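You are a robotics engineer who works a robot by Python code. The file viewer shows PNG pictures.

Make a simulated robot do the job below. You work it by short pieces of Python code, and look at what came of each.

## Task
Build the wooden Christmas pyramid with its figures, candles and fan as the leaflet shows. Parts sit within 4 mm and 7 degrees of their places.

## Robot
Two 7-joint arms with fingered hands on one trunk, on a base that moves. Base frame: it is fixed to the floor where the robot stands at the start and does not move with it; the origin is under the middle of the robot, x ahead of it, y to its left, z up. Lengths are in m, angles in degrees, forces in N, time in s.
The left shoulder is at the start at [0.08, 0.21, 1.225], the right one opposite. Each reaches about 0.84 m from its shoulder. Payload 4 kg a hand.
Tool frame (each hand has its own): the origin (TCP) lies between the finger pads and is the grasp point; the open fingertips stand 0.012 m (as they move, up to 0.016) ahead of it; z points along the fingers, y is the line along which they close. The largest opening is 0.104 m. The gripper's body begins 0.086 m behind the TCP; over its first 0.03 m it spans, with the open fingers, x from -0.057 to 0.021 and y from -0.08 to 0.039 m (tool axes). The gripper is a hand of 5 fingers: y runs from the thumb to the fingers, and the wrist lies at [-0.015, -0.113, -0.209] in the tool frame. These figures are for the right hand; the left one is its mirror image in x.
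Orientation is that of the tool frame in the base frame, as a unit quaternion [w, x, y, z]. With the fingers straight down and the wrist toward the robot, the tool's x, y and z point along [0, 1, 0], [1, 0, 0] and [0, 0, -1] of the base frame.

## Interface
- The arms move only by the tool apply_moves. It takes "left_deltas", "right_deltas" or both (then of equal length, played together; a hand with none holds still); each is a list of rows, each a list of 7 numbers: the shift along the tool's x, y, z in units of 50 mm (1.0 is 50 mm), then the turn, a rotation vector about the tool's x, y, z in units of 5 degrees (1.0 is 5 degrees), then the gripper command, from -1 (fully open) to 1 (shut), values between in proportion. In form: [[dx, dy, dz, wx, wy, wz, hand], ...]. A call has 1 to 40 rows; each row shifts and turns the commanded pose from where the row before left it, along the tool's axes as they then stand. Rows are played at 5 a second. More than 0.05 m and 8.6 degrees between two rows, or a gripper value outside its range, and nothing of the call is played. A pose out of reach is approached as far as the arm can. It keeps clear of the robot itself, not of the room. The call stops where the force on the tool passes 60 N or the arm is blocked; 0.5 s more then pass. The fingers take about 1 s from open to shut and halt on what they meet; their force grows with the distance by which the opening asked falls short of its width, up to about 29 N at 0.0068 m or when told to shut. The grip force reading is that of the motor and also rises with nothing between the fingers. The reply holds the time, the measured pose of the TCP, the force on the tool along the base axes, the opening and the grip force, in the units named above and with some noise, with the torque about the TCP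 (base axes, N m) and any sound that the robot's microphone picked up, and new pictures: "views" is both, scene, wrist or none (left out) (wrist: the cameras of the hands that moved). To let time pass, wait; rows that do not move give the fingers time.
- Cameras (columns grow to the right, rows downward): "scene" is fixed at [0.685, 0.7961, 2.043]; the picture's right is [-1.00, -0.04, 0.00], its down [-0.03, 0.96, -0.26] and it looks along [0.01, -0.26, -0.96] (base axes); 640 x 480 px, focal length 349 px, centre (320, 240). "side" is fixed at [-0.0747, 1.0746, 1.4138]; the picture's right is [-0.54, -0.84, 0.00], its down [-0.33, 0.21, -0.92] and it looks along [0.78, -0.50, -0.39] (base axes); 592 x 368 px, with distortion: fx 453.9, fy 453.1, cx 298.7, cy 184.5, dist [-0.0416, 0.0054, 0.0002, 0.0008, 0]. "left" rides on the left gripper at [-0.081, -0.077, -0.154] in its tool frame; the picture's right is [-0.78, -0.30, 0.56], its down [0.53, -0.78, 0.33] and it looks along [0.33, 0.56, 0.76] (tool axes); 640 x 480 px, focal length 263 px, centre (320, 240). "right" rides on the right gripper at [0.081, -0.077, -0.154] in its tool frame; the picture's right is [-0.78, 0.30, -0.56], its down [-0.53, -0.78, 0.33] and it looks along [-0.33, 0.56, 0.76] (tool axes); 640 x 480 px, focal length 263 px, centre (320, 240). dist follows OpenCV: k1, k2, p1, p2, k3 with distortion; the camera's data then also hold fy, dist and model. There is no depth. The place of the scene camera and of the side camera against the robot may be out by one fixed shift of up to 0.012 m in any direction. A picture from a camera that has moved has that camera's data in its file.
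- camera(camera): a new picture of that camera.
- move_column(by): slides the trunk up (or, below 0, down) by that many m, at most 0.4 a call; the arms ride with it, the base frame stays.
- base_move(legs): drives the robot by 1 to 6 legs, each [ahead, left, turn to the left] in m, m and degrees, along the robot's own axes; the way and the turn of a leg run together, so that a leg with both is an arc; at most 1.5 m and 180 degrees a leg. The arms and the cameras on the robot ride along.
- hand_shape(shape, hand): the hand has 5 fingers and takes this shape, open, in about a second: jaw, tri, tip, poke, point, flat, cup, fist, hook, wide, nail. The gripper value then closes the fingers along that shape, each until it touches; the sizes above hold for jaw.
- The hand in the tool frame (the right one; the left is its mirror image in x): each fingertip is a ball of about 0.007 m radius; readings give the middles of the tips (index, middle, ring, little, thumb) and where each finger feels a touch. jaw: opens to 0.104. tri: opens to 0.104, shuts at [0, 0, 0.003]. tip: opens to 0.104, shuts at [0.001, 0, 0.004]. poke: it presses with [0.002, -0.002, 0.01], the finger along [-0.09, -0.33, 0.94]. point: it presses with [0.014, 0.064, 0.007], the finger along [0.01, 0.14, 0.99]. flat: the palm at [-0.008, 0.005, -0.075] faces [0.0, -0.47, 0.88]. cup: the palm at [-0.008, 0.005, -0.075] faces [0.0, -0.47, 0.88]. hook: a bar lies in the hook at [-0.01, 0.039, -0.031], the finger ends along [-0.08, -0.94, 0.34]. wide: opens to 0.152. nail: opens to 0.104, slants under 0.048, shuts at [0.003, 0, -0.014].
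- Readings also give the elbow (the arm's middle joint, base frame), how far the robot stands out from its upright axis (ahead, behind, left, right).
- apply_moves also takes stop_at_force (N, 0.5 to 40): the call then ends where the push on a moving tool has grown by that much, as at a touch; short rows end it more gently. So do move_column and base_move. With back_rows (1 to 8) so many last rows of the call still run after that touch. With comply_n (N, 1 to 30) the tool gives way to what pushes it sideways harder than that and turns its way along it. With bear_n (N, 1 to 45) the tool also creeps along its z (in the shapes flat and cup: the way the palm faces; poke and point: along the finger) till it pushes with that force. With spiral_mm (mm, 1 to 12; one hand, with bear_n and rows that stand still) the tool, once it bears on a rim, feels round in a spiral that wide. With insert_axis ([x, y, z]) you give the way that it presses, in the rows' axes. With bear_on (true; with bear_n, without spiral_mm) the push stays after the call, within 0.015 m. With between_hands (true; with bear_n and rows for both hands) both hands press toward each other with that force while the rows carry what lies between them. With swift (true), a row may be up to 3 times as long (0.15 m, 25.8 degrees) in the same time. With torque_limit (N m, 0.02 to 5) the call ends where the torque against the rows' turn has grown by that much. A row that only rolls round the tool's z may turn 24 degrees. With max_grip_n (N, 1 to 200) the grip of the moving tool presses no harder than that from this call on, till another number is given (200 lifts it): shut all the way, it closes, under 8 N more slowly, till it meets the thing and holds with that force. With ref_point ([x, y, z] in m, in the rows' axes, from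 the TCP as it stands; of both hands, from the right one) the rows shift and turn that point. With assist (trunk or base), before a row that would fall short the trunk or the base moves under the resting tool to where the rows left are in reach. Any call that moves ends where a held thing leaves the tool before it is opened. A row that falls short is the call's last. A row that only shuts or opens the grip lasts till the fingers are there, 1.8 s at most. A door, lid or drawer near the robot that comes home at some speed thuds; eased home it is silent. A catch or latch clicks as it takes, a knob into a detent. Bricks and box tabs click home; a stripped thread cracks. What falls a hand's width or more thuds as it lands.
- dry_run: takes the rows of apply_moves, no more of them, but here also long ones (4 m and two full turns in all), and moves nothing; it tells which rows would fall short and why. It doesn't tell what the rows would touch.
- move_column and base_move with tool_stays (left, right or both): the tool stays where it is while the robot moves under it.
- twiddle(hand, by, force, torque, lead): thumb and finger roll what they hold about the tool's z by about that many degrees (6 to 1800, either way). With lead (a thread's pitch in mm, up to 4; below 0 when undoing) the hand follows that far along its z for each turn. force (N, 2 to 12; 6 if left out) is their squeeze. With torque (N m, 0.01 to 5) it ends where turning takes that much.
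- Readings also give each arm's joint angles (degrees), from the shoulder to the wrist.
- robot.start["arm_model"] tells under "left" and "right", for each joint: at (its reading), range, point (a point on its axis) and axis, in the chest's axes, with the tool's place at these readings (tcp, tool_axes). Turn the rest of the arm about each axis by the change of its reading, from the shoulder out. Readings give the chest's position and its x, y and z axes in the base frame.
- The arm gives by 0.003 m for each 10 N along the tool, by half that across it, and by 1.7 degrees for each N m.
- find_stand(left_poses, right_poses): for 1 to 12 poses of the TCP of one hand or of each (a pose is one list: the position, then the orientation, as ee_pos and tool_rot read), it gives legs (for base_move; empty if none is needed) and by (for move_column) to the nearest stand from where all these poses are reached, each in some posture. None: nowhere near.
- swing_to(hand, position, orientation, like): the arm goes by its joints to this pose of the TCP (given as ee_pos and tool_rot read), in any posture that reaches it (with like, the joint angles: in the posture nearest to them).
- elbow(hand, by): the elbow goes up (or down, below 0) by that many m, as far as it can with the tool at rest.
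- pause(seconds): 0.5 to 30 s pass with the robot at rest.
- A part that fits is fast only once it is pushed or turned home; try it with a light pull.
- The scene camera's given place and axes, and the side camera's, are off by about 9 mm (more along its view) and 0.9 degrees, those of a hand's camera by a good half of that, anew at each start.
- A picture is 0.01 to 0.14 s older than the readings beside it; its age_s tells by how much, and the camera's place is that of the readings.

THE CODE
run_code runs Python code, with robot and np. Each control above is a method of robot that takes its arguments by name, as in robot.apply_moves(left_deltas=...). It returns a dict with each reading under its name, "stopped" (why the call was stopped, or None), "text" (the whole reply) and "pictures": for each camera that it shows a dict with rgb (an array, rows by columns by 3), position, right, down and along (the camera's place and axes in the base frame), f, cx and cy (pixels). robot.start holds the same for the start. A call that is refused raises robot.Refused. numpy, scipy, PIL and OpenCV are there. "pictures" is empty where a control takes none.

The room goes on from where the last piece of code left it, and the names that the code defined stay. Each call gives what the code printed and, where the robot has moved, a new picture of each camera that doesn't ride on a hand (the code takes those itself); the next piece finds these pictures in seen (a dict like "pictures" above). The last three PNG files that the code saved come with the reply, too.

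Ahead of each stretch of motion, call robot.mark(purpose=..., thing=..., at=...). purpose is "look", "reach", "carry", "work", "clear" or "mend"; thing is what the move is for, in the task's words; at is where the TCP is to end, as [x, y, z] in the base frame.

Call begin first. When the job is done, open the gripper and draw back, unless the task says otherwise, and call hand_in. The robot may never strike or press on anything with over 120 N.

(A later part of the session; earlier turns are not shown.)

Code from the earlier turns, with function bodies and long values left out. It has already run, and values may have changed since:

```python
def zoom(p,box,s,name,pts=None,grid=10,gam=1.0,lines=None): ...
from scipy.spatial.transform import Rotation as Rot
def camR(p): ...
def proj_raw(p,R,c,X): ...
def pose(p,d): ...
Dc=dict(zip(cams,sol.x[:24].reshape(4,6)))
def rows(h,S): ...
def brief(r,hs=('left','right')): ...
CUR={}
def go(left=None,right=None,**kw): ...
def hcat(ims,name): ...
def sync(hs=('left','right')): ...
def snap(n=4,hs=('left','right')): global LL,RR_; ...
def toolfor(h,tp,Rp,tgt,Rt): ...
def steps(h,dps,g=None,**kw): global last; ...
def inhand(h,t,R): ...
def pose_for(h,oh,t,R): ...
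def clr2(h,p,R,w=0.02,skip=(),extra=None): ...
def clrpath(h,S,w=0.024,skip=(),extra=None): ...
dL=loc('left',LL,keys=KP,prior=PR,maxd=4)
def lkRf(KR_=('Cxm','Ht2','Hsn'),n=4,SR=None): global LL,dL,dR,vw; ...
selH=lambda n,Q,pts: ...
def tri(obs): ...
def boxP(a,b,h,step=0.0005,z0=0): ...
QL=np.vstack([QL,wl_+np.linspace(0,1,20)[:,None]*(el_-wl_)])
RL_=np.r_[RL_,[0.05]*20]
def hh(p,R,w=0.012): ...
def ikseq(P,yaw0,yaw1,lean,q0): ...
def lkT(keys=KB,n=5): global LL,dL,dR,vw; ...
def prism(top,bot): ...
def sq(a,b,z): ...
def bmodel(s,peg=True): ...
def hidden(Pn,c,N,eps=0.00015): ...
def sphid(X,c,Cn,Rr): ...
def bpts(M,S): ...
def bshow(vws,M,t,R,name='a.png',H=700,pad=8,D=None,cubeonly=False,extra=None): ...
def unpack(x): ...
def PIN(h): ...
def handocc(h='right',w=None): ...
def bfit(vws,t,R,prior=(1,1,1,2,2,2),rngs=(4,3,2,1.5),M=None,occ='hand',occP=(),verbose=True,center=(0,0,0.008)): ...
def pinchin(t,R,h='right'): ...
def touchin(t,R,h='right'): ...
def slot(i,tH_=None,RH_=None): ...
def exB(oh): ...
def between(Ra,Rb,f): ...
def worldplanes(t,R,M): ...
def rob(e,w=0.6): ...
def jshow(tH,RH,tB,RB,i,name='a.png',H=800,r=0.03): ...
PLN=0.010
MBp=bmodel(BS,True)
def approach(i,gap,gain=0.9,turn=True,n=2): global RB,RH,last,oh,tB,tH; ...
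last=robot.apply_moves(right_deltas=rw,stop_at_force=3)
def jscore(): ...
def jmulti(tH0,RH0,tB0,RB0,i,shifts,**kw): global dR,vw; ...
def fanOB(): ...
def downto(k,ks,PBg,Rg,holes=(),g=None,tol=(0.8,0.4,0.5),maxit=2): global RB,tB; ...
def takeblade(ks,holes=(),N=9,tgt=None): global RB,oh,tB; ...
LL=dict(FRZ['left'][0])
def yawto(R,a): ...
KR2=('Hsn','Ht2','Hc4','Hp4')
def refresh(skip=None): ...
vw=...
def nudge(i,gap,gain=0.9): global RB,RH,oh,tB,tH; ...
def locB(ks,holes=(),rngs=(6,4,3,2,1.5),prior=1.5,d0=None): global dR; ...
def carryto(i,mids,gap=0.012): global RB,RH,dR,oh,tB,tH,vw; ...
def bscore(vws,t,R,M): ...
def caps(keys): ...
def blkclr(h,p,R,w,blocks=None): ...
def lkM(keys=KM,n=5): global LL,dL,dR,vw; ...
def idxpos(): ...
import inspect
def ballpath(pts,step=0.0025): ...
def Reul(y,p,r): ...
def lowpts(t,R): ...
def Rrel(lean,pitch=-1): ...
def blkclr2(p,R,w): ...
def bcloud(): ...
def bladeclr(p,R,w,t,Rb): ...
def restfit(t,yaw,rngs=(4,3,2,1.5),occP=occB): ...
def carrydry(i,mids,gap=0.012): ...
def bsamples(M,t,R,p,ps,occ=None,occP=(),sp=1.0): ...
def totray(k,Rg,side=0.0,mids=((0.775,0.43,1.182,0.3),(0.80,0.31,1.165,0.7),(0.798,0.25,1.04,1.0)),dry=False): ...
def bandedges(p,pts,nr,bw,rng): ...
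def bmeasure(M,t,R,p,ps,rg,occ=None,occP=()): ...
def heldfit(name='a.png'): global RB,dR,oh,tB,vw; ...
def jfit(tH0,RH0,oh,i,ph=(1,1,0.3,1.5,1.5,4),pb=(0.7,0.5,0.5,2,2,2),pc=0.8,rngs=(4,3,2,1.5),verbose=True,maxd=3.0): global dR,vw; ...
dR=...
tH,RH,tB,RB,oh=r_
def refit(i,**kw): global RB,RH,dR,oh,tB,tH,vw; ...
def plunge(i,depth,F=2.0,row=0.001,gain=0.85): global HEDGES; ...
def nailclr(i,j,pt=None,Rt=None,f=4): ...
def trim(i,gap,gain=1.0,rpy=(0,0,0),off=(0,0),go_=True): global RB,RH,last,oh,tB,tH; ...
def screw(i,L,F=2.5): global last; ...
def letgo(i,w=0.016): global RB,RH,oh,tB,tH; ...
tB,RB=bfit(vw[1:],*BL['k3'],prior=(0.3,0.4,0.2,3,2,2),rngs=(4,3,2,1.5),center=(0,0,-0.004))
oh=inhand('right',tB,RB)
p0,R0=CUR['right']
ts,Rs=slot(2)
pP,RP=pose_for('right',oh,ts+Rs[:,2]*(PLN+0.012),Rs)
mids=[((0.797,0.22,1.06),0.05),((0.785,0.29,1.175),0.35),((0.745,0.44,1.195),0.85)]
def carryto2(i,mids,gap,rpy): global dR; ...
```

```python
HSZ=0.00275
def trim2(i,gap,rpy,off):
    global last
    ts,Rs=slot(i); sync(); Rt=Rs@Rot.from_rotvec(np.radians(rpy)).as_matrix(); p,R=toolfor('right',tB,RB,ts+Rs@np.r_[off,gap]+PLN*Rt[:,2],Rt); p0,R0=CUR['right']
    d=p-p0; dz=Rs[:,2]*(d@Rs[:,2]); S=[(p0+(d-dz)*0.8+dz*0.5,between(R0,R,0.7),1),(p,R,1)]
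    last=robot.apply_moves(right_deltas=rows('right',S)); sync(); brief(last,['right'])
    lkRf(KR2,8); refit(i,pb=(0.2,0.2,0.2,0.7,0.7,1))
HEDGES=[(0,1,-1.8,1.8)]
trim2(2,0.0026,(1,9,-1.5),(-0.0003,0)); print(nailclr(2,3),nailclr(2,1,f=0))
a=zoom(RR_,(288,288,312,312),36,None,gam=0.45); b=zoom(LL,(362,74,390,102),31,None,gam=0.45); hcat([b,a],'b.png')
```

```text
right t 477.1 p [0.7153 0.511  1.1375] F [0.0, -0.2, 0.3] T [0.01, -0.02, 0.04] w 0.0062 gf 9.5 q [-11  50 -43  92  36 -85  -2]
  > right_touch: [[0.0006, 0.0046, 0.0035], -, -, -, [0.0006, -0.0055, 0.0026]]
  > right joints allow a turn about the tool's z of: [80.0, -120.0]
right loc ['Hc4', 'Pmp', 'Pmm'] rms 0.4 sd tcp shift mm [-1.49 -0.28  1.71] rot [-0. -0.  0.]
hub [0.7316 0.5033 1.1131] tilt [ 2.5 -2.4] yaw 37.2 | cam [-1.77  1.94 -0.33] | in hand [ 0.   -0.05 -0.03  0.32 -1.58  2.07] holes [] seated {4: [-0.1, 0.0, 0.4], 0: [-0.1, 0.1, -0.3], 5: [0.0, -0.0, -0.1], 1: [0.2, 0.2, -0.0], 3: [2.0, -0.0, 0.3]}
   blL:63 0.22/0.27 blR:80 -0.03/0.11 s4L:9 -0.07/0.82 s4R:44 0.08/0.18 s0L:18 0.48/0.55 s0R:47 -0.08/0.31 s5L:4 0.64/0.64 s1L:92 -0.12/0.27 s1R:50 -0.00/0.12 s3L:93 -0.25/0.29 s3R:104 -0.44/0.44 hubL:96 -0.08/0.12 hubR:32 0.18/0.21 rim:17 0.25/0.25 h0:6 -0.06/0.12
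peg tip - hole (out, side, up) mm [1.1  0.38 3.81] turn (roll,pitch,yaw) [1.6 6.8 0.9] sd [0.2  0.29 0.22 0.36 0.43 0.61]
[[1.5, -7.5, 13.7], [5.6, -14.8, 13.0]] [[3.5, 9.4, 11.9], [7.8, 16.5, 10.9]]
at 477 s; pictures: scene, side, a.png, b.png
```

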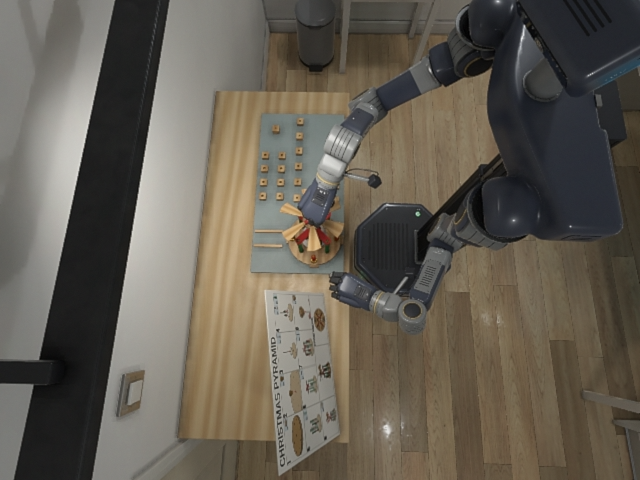

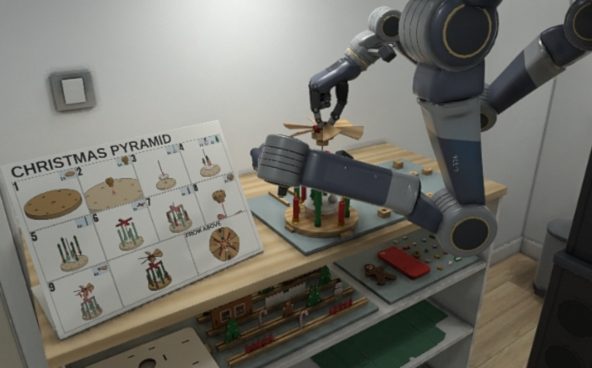

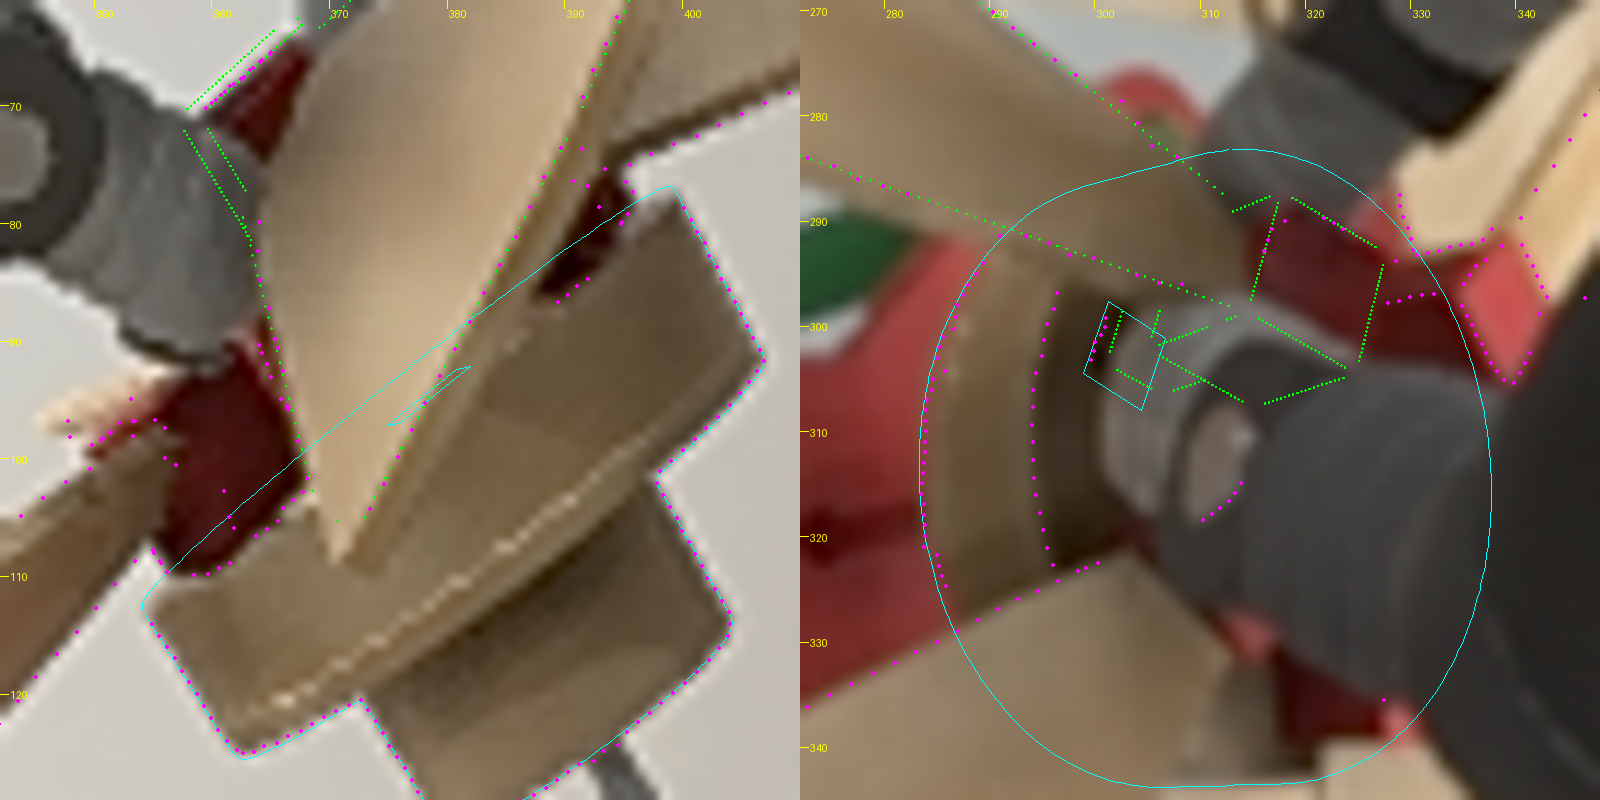

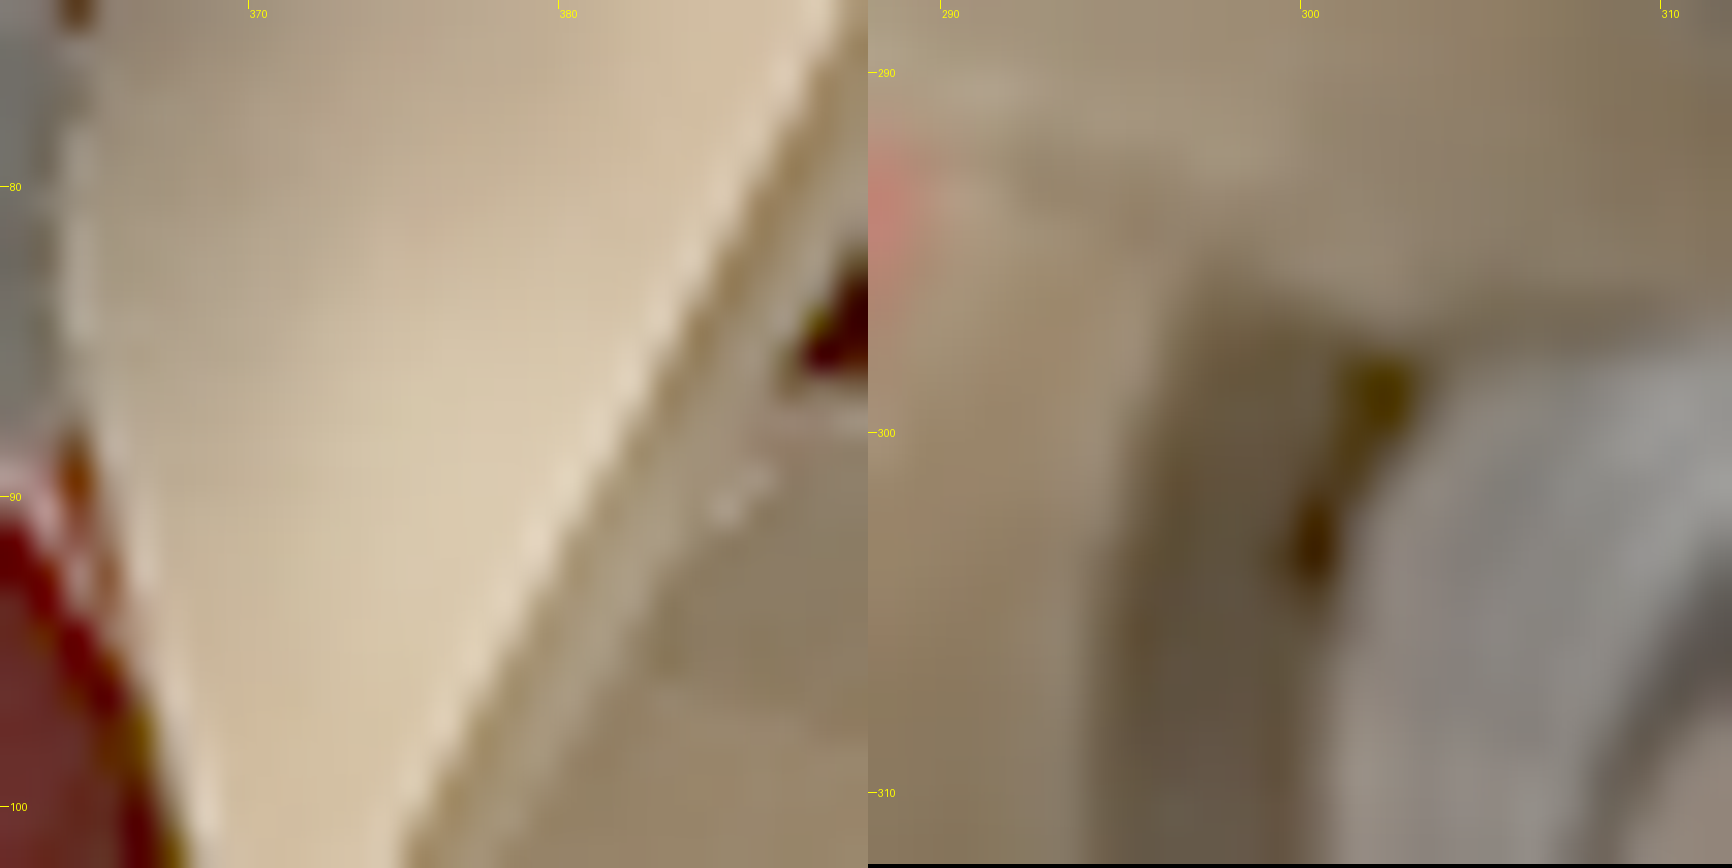

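```python
s=inspect.getsource(bsamples).replace("if k==1 and top and fr[0]:","if k==1 and fr[0] and (top or (N[0,:3]@c-N[0,3])/np.linalg.norm(c)>0.1):")
bs_src=s; exec(s)
c0=np.array([0.003,0,0.008]); Rb=RB@Rot.from_rotvec(np.radians([0.32,-1.58,2.07])).as_matrix().T; oh=inhand('right',tB+RB@c0-Rb@c0,Rb)
ohsave=oh; d1=dR.copy(); sv=(tH.copy(),RH.copy())
for sh in ((0,0,0),(0,0,-0.001),(0.001,0,-0.001)):
    dR=d1+np.r_[camR(RR_).T@np.array(sh),0,0,0]; tH,RH=sv; oh=ohsave
    refit(2,pb=(0.2,0.2,0.2,1,1,1.5),rngs=(4,3,2,1.5))
pinchin(tB,RB); print(nailclr(2,3),nailclr(2,1,f=0)); bshow(vw,MBp,tB,RB,pad=12,H=800,D=jfit.D,name='b.png')
```

```text
hub [0.7314 0.5034 1.1131] tilt [ 2.4 -2.4] yaw 37.4 | cam [ 0.32 -0.2  -1.11] | in hand [-0.15 -0.12  0.05  0.11  0.08  1.54] holes [] seated {4: [0.1, 0.1, 0.1], 0: [0.1, -0.1, -0.2], 5: [0.0, 0.0, -0.0], 1: [0.1, 0.1, 0.3], 3: [1.8, -0.1, 0.3]}
   blL:69 -0.12/0.23 blR:81 -0.10/0.14 s4L:6 -0.46/0.61 s4R:44 -0.06/0.23 s0L:24 0.34/0.34 s0R:48 0.24/0.25 s5L:5 1.00/1.00 s1L:91 -0.16/0.28 s1R:50 -0.02/0.13 s3L:86 -0.32/0.34 s3R:105 -0.25/0.26 hubL:96 -0.03/0.09 hubR:32 0.24/0.26 rim:18 0.02/0.02 h0:6 -0.11/0.11
peg tip - hole (out, side, up) mm [-0.24  0.26  2.97] turn (roll,pitch,yaw) [1.4 8.5 0.3] sd [0.2  0.26 0.2  0.36 0.42 0.59]
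hub [0.7314 0.5034 1.1131] tilt [ 2.4 -2.3] yaw 37.5 | cam [ 0.34 -0.17 -0.16] | in hand [-0.14 -0.11  0.07  0.13  0.05  1.56] holes [] seated {4: [-0.3, -0.3, 0.8], 0: [0.1, -0.1, -0.2], 5: [0.0, 0.0, -0.0], 1: [0.1, 0.1, 0.1], 3: [1.9, -0.1, 0.1]}
   blL:68 -0.12/0.23 blR:81 -0.10/0.14 s4L:5 -0.45/0.45 s4R:45 0.02/0.22 s0L:26 0.37/0.37 s0R:48 0.25/0.26 s5L:5 1.05/1.05 s1L:91 -0.14/0.26 s1R:50 -0.01/0.13 s3L:86 -0.27/0.30 s3R:105 -0.26/0.27 hubL:96 -0.04/0.11 hubR:32 0.22/0.24 rim:17 0.01/0.01 h0:6 -0.12/0.12
peg tip - hole (out, side, up) mm [-0.24  0.2   2.94] turn (roll,pitch,yaw) [1.4 8.4 0.2] sd [0.2  0.26 0.2  0.36 0.42 0.59]
hub [0.7314 0.5033 1.1131] tilt [ 2.4 -2.4] yaw 37.4 | cam [-0.59 -0.23 -0.16] | in hand [-0.15 -0.11  0.07  0.13  0.06  1.56] holes [] seated {4: [0.1, 0.1, 0.1], 0: [0.1, -0.1, -0.2], 5: [0.0, 0.0, -0.0], 1: [0.1, 0.1, 0.3], 3: [1.8, -0.1, 0.3]}
   blL:68 -0.13/0.24 blR:81 -0.10/0.13 s4L:6 -0.46/0.60 s4R:45 -0.08/0.25 s0L:24 0.33/0.34 s0R:48 0.24/0.25 s5L:5 1.00/1.00 s1L:91 -0.16/0.28 s1R:50 -0.02/0.13 s3L:86 -0.31/0.34 s3R:105 -0.23/0.24 hubL:95 -0.04/0.11 hubR:30 0.24/0.27 rim:18 0.01/0.01 h0:6 -0.12/0.12
peg tip - hole (out, side, up) mm [-0.26  0.25  2.94] turn (roll,pitch,yaw) [1.4 8.5 0.3] sd [0.2  0.27 0.2  0.36 0.43 0.6 ]
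pinch in blade (out, side, up) mm [ 2.36 -1.29  7.71] pinch axis [-0.019 -0.998  0.056]
[[1.2, -7.0, 12.6], [5.3, -14.3, 11.8]] [[3.2, 8.7, 10.8], [7.5, 15.8, 9.8]]
at 477 s; pictures: a.png, b.png
```

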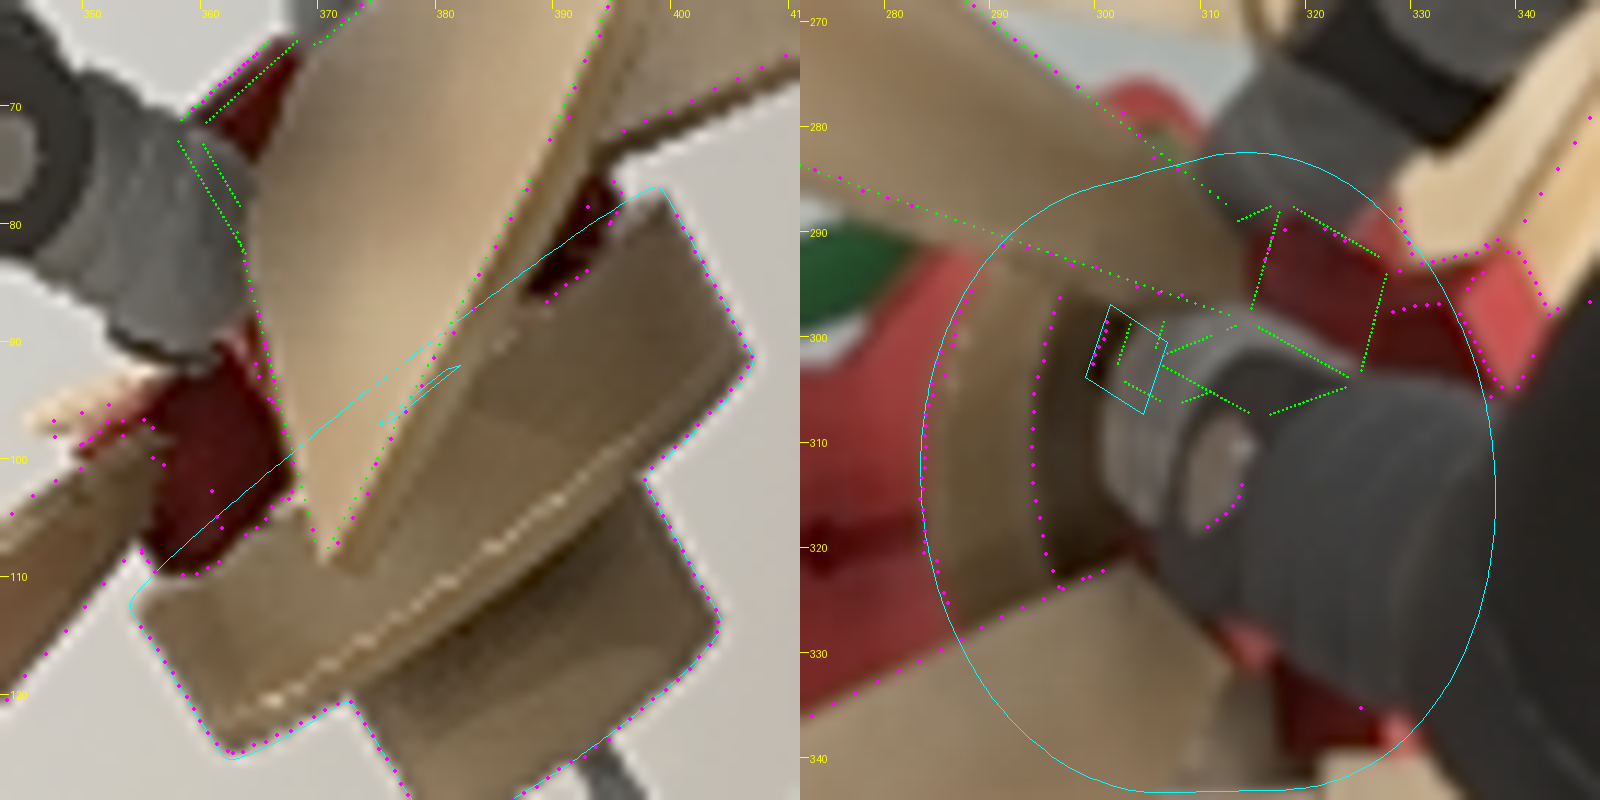

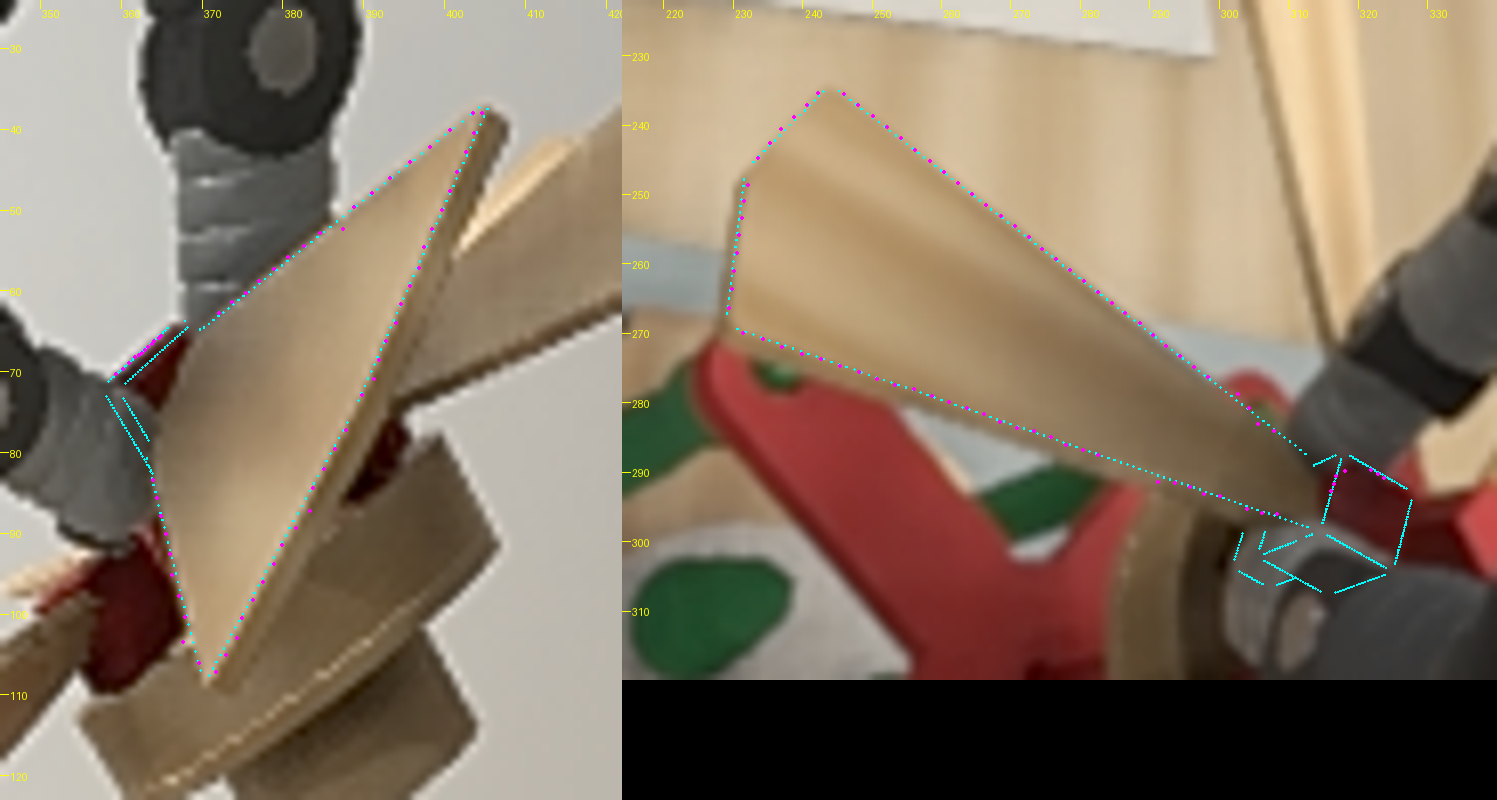

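```python
trim(2,0.0015,rpy=(1.4,9.5,-1.5),off=(-0.0003,0.0)); print(nailclr(2,3),nailclr(2,1,f=0)); pinchin(tB,RB)
a=zoom(RR_,(288,288,312,312),36,'b.png',gam=0.45)
```

```text
right t 477.8 p [0.7142 0.5116 1.1365] F [-0.2, 0.2, -0.4] T [0.01, -0.06, -0.04] w 0.0062 gf 8.7 q [-11  50 -44  93  33 -85   0]
  > right_touch: [[0.001, 0.0039, 0.0035], -, -, -, [0.0001, -0.0062, 0.0023]]
  > right joints allow a turn about the tool's z of: [80.0, -120.0]
right loc ['Hc4', 'Pmp', 'Pmm'] rms 0.8 sd tcp shift mm [-1.29  0.27  1.4 ] rot [-0.   -0.    0.03]
hub [0.7315 0.5034 1.1131] tilt [ 2.3 -2.3] yaw 37.6 | cam [-1.5   1.25 -1.36] | in hand [-0.06 -0.06  0.08  0.02 -0.07  0.18] holes [] seated {4: [-0.5, -0.2, 0.4], 0: [0.1, -0.1, -0.3], 5: [-0.0, 0.0, -0.0], 1: [0.1, 0.1, 0.0], 3: [2.0, -0.1, -0.0]}
   blL:71 -0.13/0.14 blR:82 -0.08/0.12 s4L:3 0.56/0.56 s4R:49 -0.04/0.24 s0L:28 0.37/0.37 s0R:51 0.34/0.36 s5L:3 0.93/0.93 s1L:84 -0.08/0.19 s1R:51 -0.00/0.12 s3L:76 -0.22/0.26 s3R:90 -0.31/0.31 hubL:96 -0.04/0.13 hubR:32 0.13/0.16 rim:18 -0.02/0.10 h0:3 -0.89/0.89
peg tip - hole (out, side, up) mm [0.52 0.   1.95] turn (roll,pitch,yaw) [ 1.1  9.4 -1.7] sd [0.25 0.28 0.19 0.36 0.42 0.62]
[[2.0, -8.3, 11.5], [5.8, -15.7, 10.6]] [[3.6, 9.0, 9.8], [8.1, 16.0, 8.7]]
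pinch in blade (out, side, up) mm [ 2.42 -1.22  7.64] pinch axis [-0.022 -0.998  0.056]
at 478 s; pictures: scene, side, a.png, b.png
```

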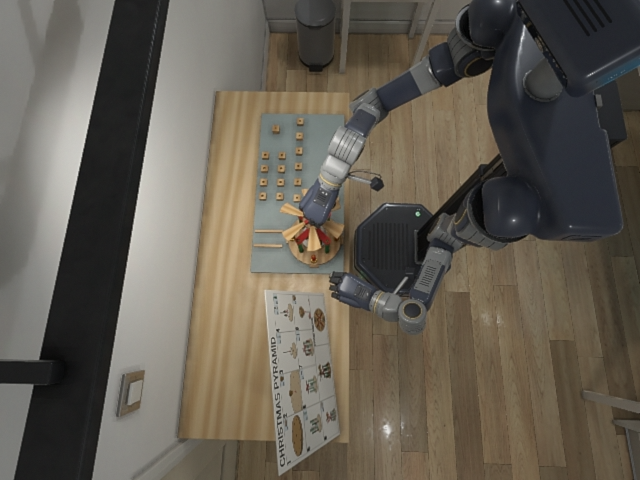

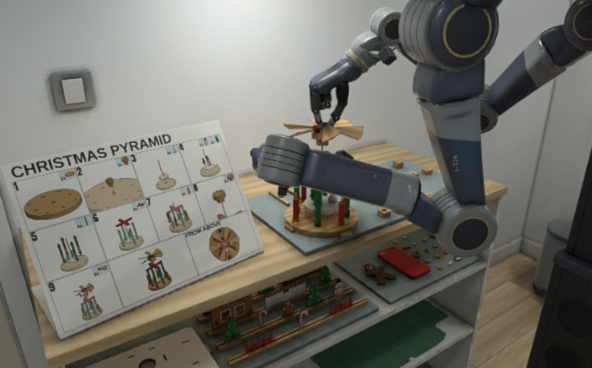

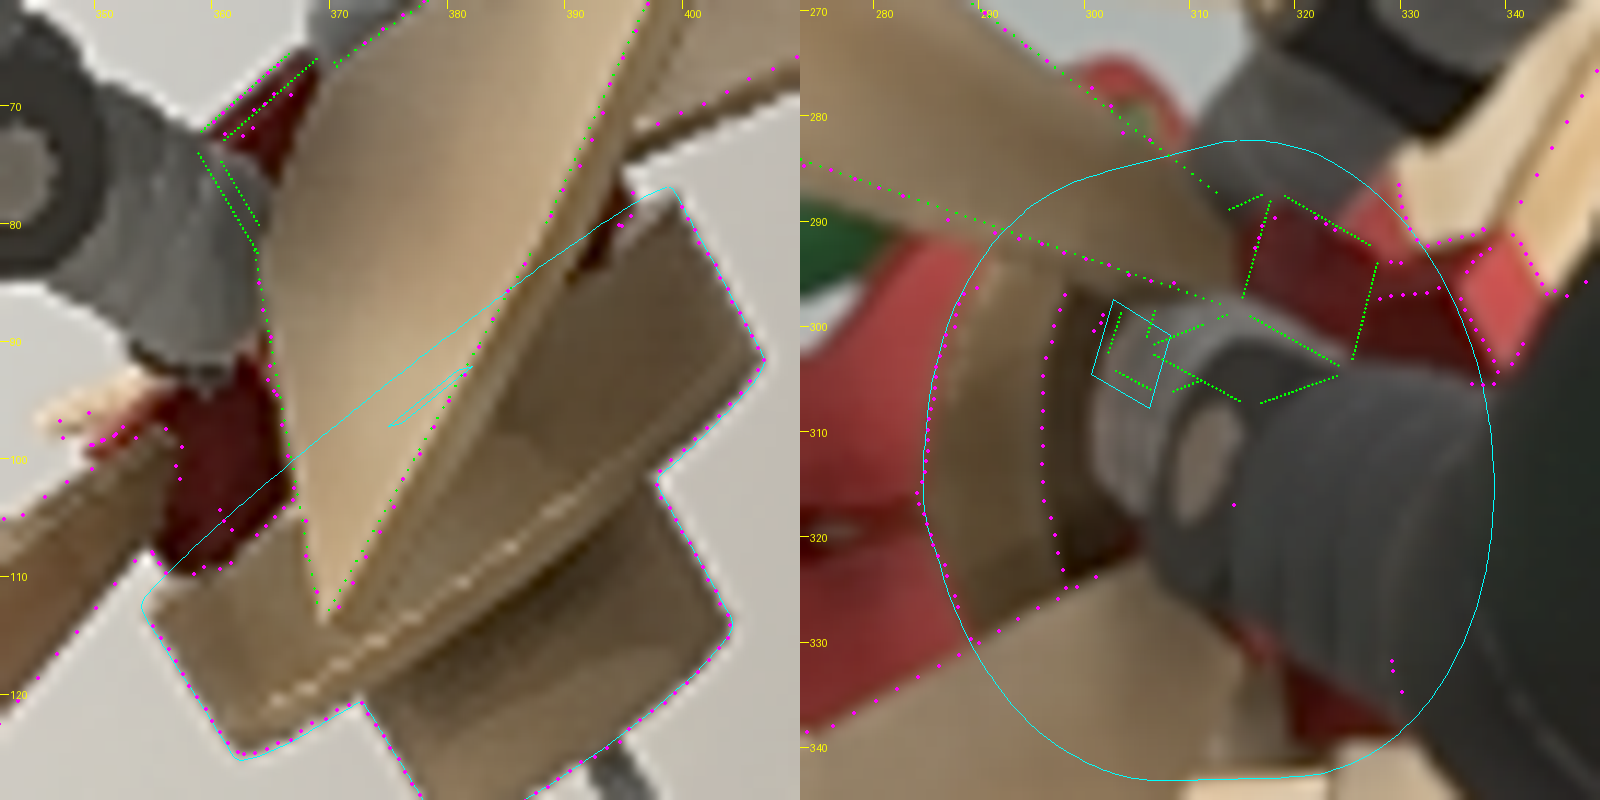

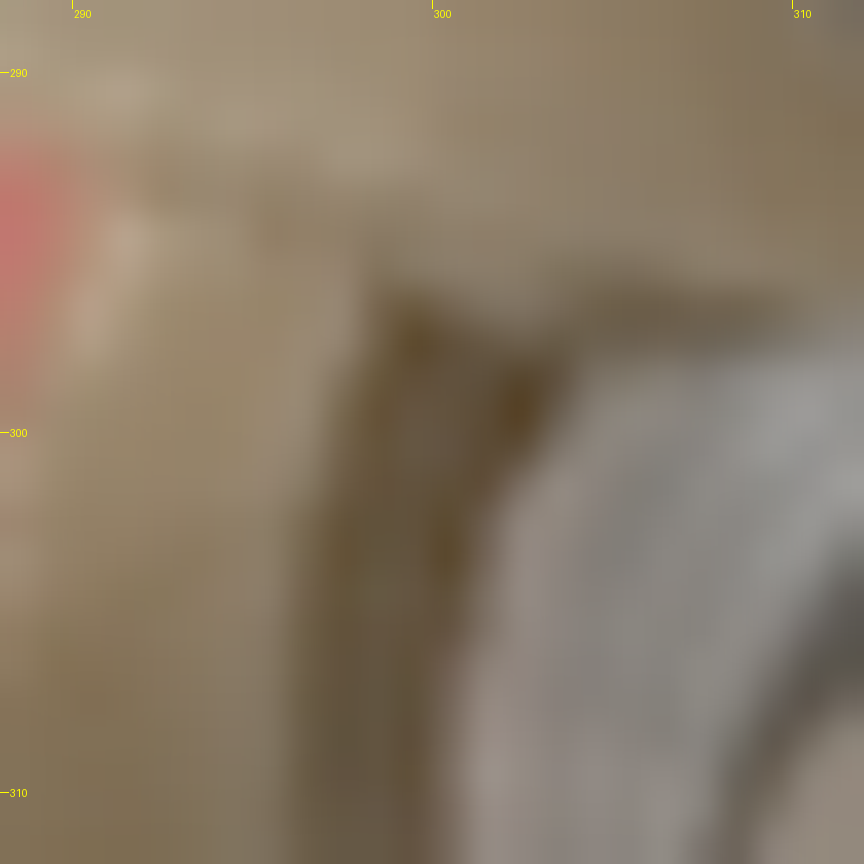

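```python
HEDGES=[]; refit(2,pb=(0.2,0.2,0.2,0.7,0.7,1))
ts,Rs=slot(2); e=jfit.e[:3].copy()
P_=np.array([[-0.45,0,e[2]-0.5],[-0.45,0,0.8],[-0.3,0,0.2],[-0.1,0,-0.4],[-0.1,0,-1.1],[-0.12,0,-1.8],[-0.15,0,-2.5]]); D_=np.diff(np.vstack([e,P_]),axis=0)/1000; print(D_*1000)
r=steps('right',[Rs@d for d in D_],stop_at_force=2)
lkRf(KR2,8); refit(2,ph=(1,1,0.3,2,2,2),pb=(0.3,0.3,0.3,2,2,2)); print(nailclr(2,3),nailclr(2,1,f=0)); pinchin(tB,RB); touchin(tB,RB)
```

```text
hub [0.7314 0.5035 1.113 ] tilt [ 2.5 -2.4] yaw 37.7 | cam [-0.21  0.18 -0.02] | in hand [-0.   -0.    0.03  0.02 -0.02  0.03] holes [] seated {4: [-0.4, -0.2, 0.4], 0: [-0.0, -0.1, -0.3], 5: [-0.0, 0.0, -0.0], 1: [0.0, 0.1, 0.1], 3: [2.2, -0.0, -0.2]}
   blL:71 -0.12/0.14 blR:82 -0.07/0.12 s4L:3 0.34/0.34 s4R:49 -0.02/0.20 s0L:24 0.37/0.39 s0R:51 0.35/0.39 s5L:3 0.68/0.68 s1L:83 -0.07/0.19 s1R:51 -0.01/0.14 s3L:76 -0.20/0.25 s3R:90 -0.31/0.31 hubL:96 -0.03/0.11 hubR:32 0.03/0.14 rim:17 -0.13/0.13
peg tip - hole (out, side, up) mm [ 0.63 -0.07  1.89] turn (roll,pitch,yaw) [ 1.2  9.6 -1.7] sd [0.24 0.28 0.19 0.35 0.42 0.62]
[[-1.0784  0.0728 -0.5   ]
 [ 0.      0.     -0.5922]
 [ 0.15    0.     -0.6   ]
 [ 0.2     0.     -0.6   ]
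 [ 0.      0.     -0.7   ]
 [-0.02    0.     -0.7   ]
 [-0.03    0.     -0.7   ]]
right t 479.3 p [0.7149 0.5096 1.1332] F [-0.1, 0.3, 0.2] T [0.02, -0.01, -0.02] w 0.0062 gf 8.8 q [-11  49 -44  93  32 -84   0]
  > right_touch: [[0.001, 0.0037, 0.0039], -, -, -, [-0.0002, -0.0052, 0.0037]]
  > right joints allow a turn about the tool's z of: [80.0, -120.0]
right loc ['Hc4', 'Pmp', 'Pmm'] rms 1.0 sd tcp shift mm [-0.63  1.89  1.05] rot [-0.   -0.01  0.05]
hub [0.7327 0.5035 1.113 ] tilt [ 1.1 -0.3] yaw 37.5 | cam [-2.9   1.55  0.39] | in hand [0.11 0.07 0.09 0.18 1.2  0.97] holes [] seated {4: [-0.1, -0.3, 0.2], 0: [-0.6, 0.7, -0.2], 5: [0.1, -0.1, -0.2], 1: [0.1, 0.1, 0.0], 3: [1.6, 0.0, 0.2]}
   blL:38 -0.06/0.36 blR:85 0.02/0.12 s4L:10 0.05/0.37 s4R:34 -0.10/0.65 s0L:32 0.26/0.35 s0R:48 -0.18/0.29 s5L:6 0.53/0.53 s1L:88 -0.12/0.22 s1R:52 -0.01/0.13 s3L:64 -0.34/0.41 s3R:82 -0.53/0.53 hubL:91 -0.01/0.12 hubR:29 0.13/0.30 rim:17 0.16/0.17
peg tip - hole (out, side, up) mm [1.28 0.83 0.82] turn (roll,pitch,yaw) [ 0.   8.7 -0.6] sd [0.28 0.3  0.25 0.4  0.53 0.62]
[[3.2, -8.6, 9.8], [7.0, -16.0, 9.2]] [[3.2, 10.1, 8.8], [7.8, 17.1, 8.0]]
pinch in blade (out, side, up) mm [ 2.3  -1.28  7.51] pinch axis [-0.041 -0.997  0.059]
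touch in blade [[3.3, -5.3, 7.3], [2.5, 3.6, 6.9]]
at 479 s; pictures: scene, side, a.png
```

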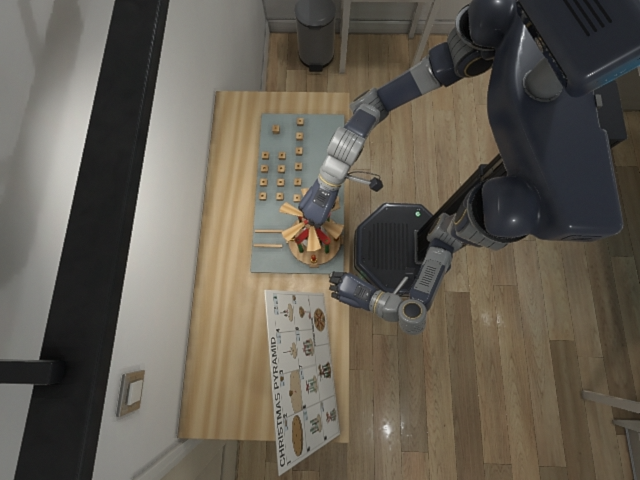

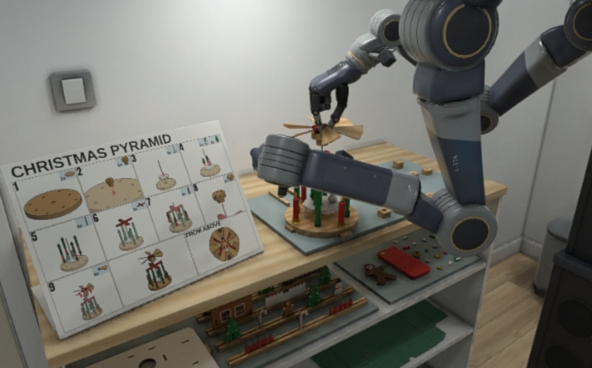

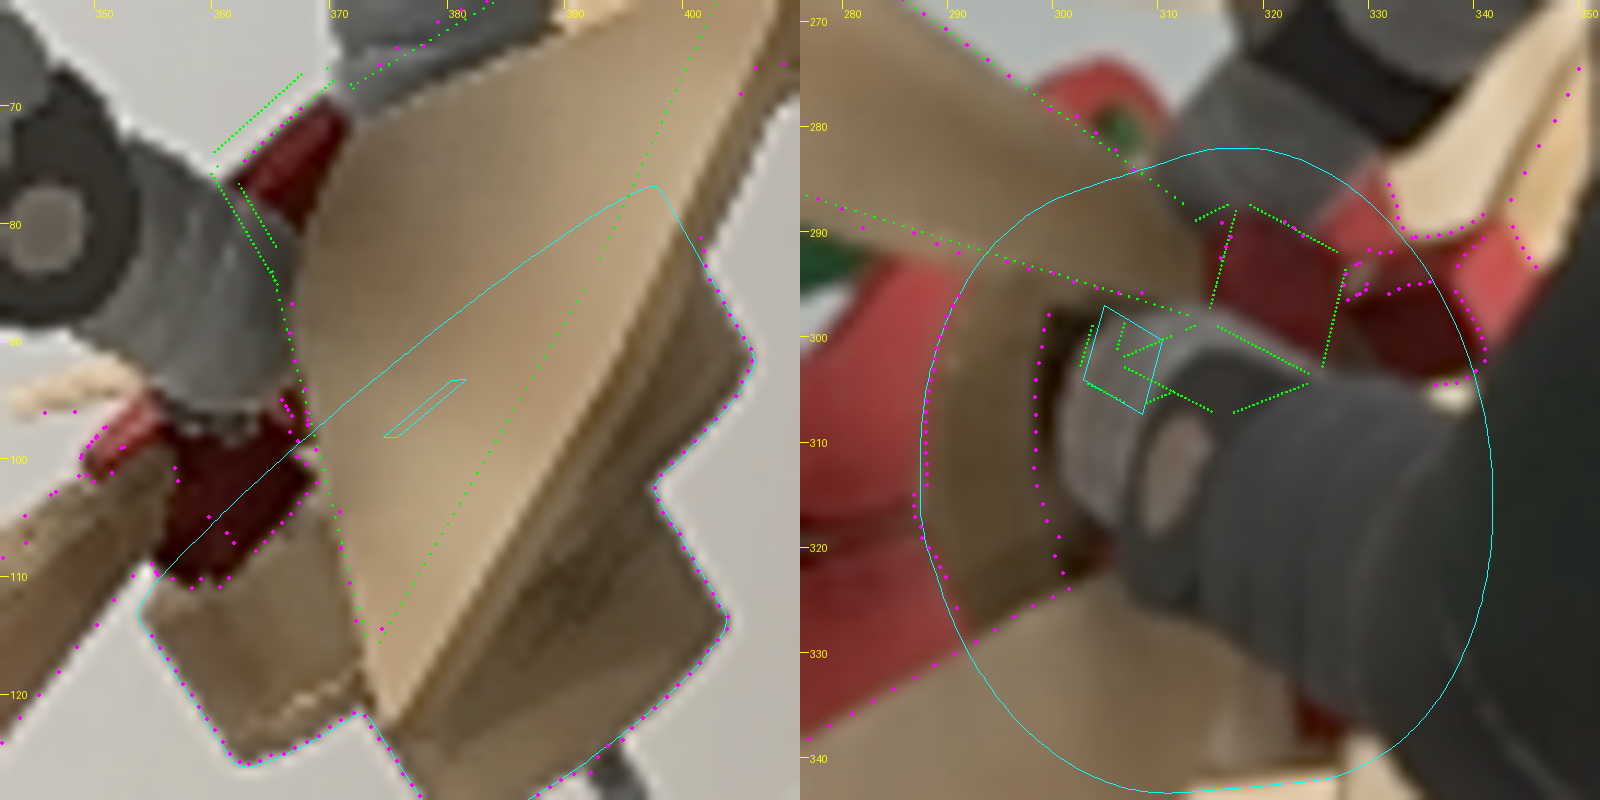

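```python
def jsc():
    sc=0
    for (p,ps,S,tg) in jfit.D:
        ps=pose(p,Dc['left']+dL) if p is LL else pose(p,Dc['right']+dR)
        if len(S): e=((proj_raw(p,*ps,tB+bpts(MBp,S)@RB.T)-tg)*S[:,4:6]).sum(1); sc+=np.exp(-0.5*(e/0.35)**2).sum()
    return sc
def multi(i,starts,**kw):
    global tH,RH,tB,RB,oh,dR,vw
    sv=(tH.copy(),RH.copy(),tB.copy(),RB.copy(),dR.copy()); best=None
    for dz,dp in starts:
        dR=sv[4].copy(); Rb=sv[3]@Rot.from_rotvec(np.radians([0,dp,0])).as_matrix(); o=inhand('right',sv[2]+sv[3]@c0-Rb@c0,Rb); dR=sv[4]+np.r_[camR(RR_).T@np.array([0,0,dz/1000]),0,0,0]
        tH,RH,tB,RB,oh=jfit(sv[0],sv[1],o,i,verbose=False,**kw); s=jsc(); print(dz,dp,round(s),jfit.e.round(1),np.degrees(RH[:2,2]).round(1))
        if best is None or s>best[0]: best=(s,tH,RH,tB,RB,oh,dR.copy())
    _,tH,RH,tB,RB,oh,dR=best; vw=[('left',LL,dL),('right',RR_,dR)]
multi(2,[(-1,2),(-1.5,2.5),(-2,1.5),(-0.5,3.5)],ph=(1,1,0.3,2,2,2),pb=(0.4,0.4,0.4,2,3,2),pc=1.5,rngs=(5,4,3,2,1.5))
refit(2,pb=(0.3,0.3,0.3,1,1,1)); print(nailclr(2,3),nailclr(2,1,f=0)); pinchin(tB,RB); bshow(vw,MBp,tB,RB,pad=12,H=800,D=jfit.D,name='b.png')
```

```text
-1 2 123 [-0.6  0.3 -1.  -0.3 10.5 -1.7] [ 1.  -0.2]
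-1.5 2.5 123 [-0.6  0.4 -1.  -0.3 10.4 -1.7] [ 0.9 -0.2]
-2 1.5 122 [-0.6  0.4 -1.  -0.3 10.5 -1.6] [ 0.9 -0.2]
-0.5 3.5 122 [-0.6  0.4 -1.  -0.4 10.5 -1.7] [ 0.9 -0.2]
hub [0.7324 0.5036 1.1131] tilt [ 0.9 -0.2] yaw 37.9 | cam [ 0.06 -0.01 -0.06] | in hand [-0.    0.01  0.04  0.01 -0.01  0.02] holes [] seated {4: [-0.2, -0.2, 0.5], 0: [-0.2, 0.4, -0.1], 5: [0.1, -0.1, -0.1], 1: [-0.1, -0.1, 0.5], 3: [1.7, -0.1, -0.1]}
   blL:73 -0.09/0.13 blR:83 -0.05/0.12 s4L:13 -0.03/0.17 s4R:41 -0.12/0.27 s0L:29 0.64/0.64 s0R:52 0.40/0.60 s5L:2 0.73/0.73 s1L:79 -0.10/0.20 s1R:57 -0.03/0.13 s3L:70 -0.22/0.30 s3R:89 -0.37/0.37 hubL:84 0.01/0.13 hubR:31 0.03/0.14 rim:17 -0.15/0.15
peg tip - hole (out, side, up) mm [-0.68  0.32 -1.07] turn (roll,pitch,yaw) [-0.3 10.5 -1.7] sd [0.25 0.27 0.19 0.37 0.44 0.63]
[[2.3, -7.7, 7.6], [6.1, -15.2, 6.9]] [[3.1, 8.6, 6.6], [7.7, 15.5, 5.8]]
pinch in blade (out, side, up) mm [ 2.4  -1.25  7.41] pinch axis [-0.029 -0.998  0.052]
at 479 s; pictures: a.png, b.png
```

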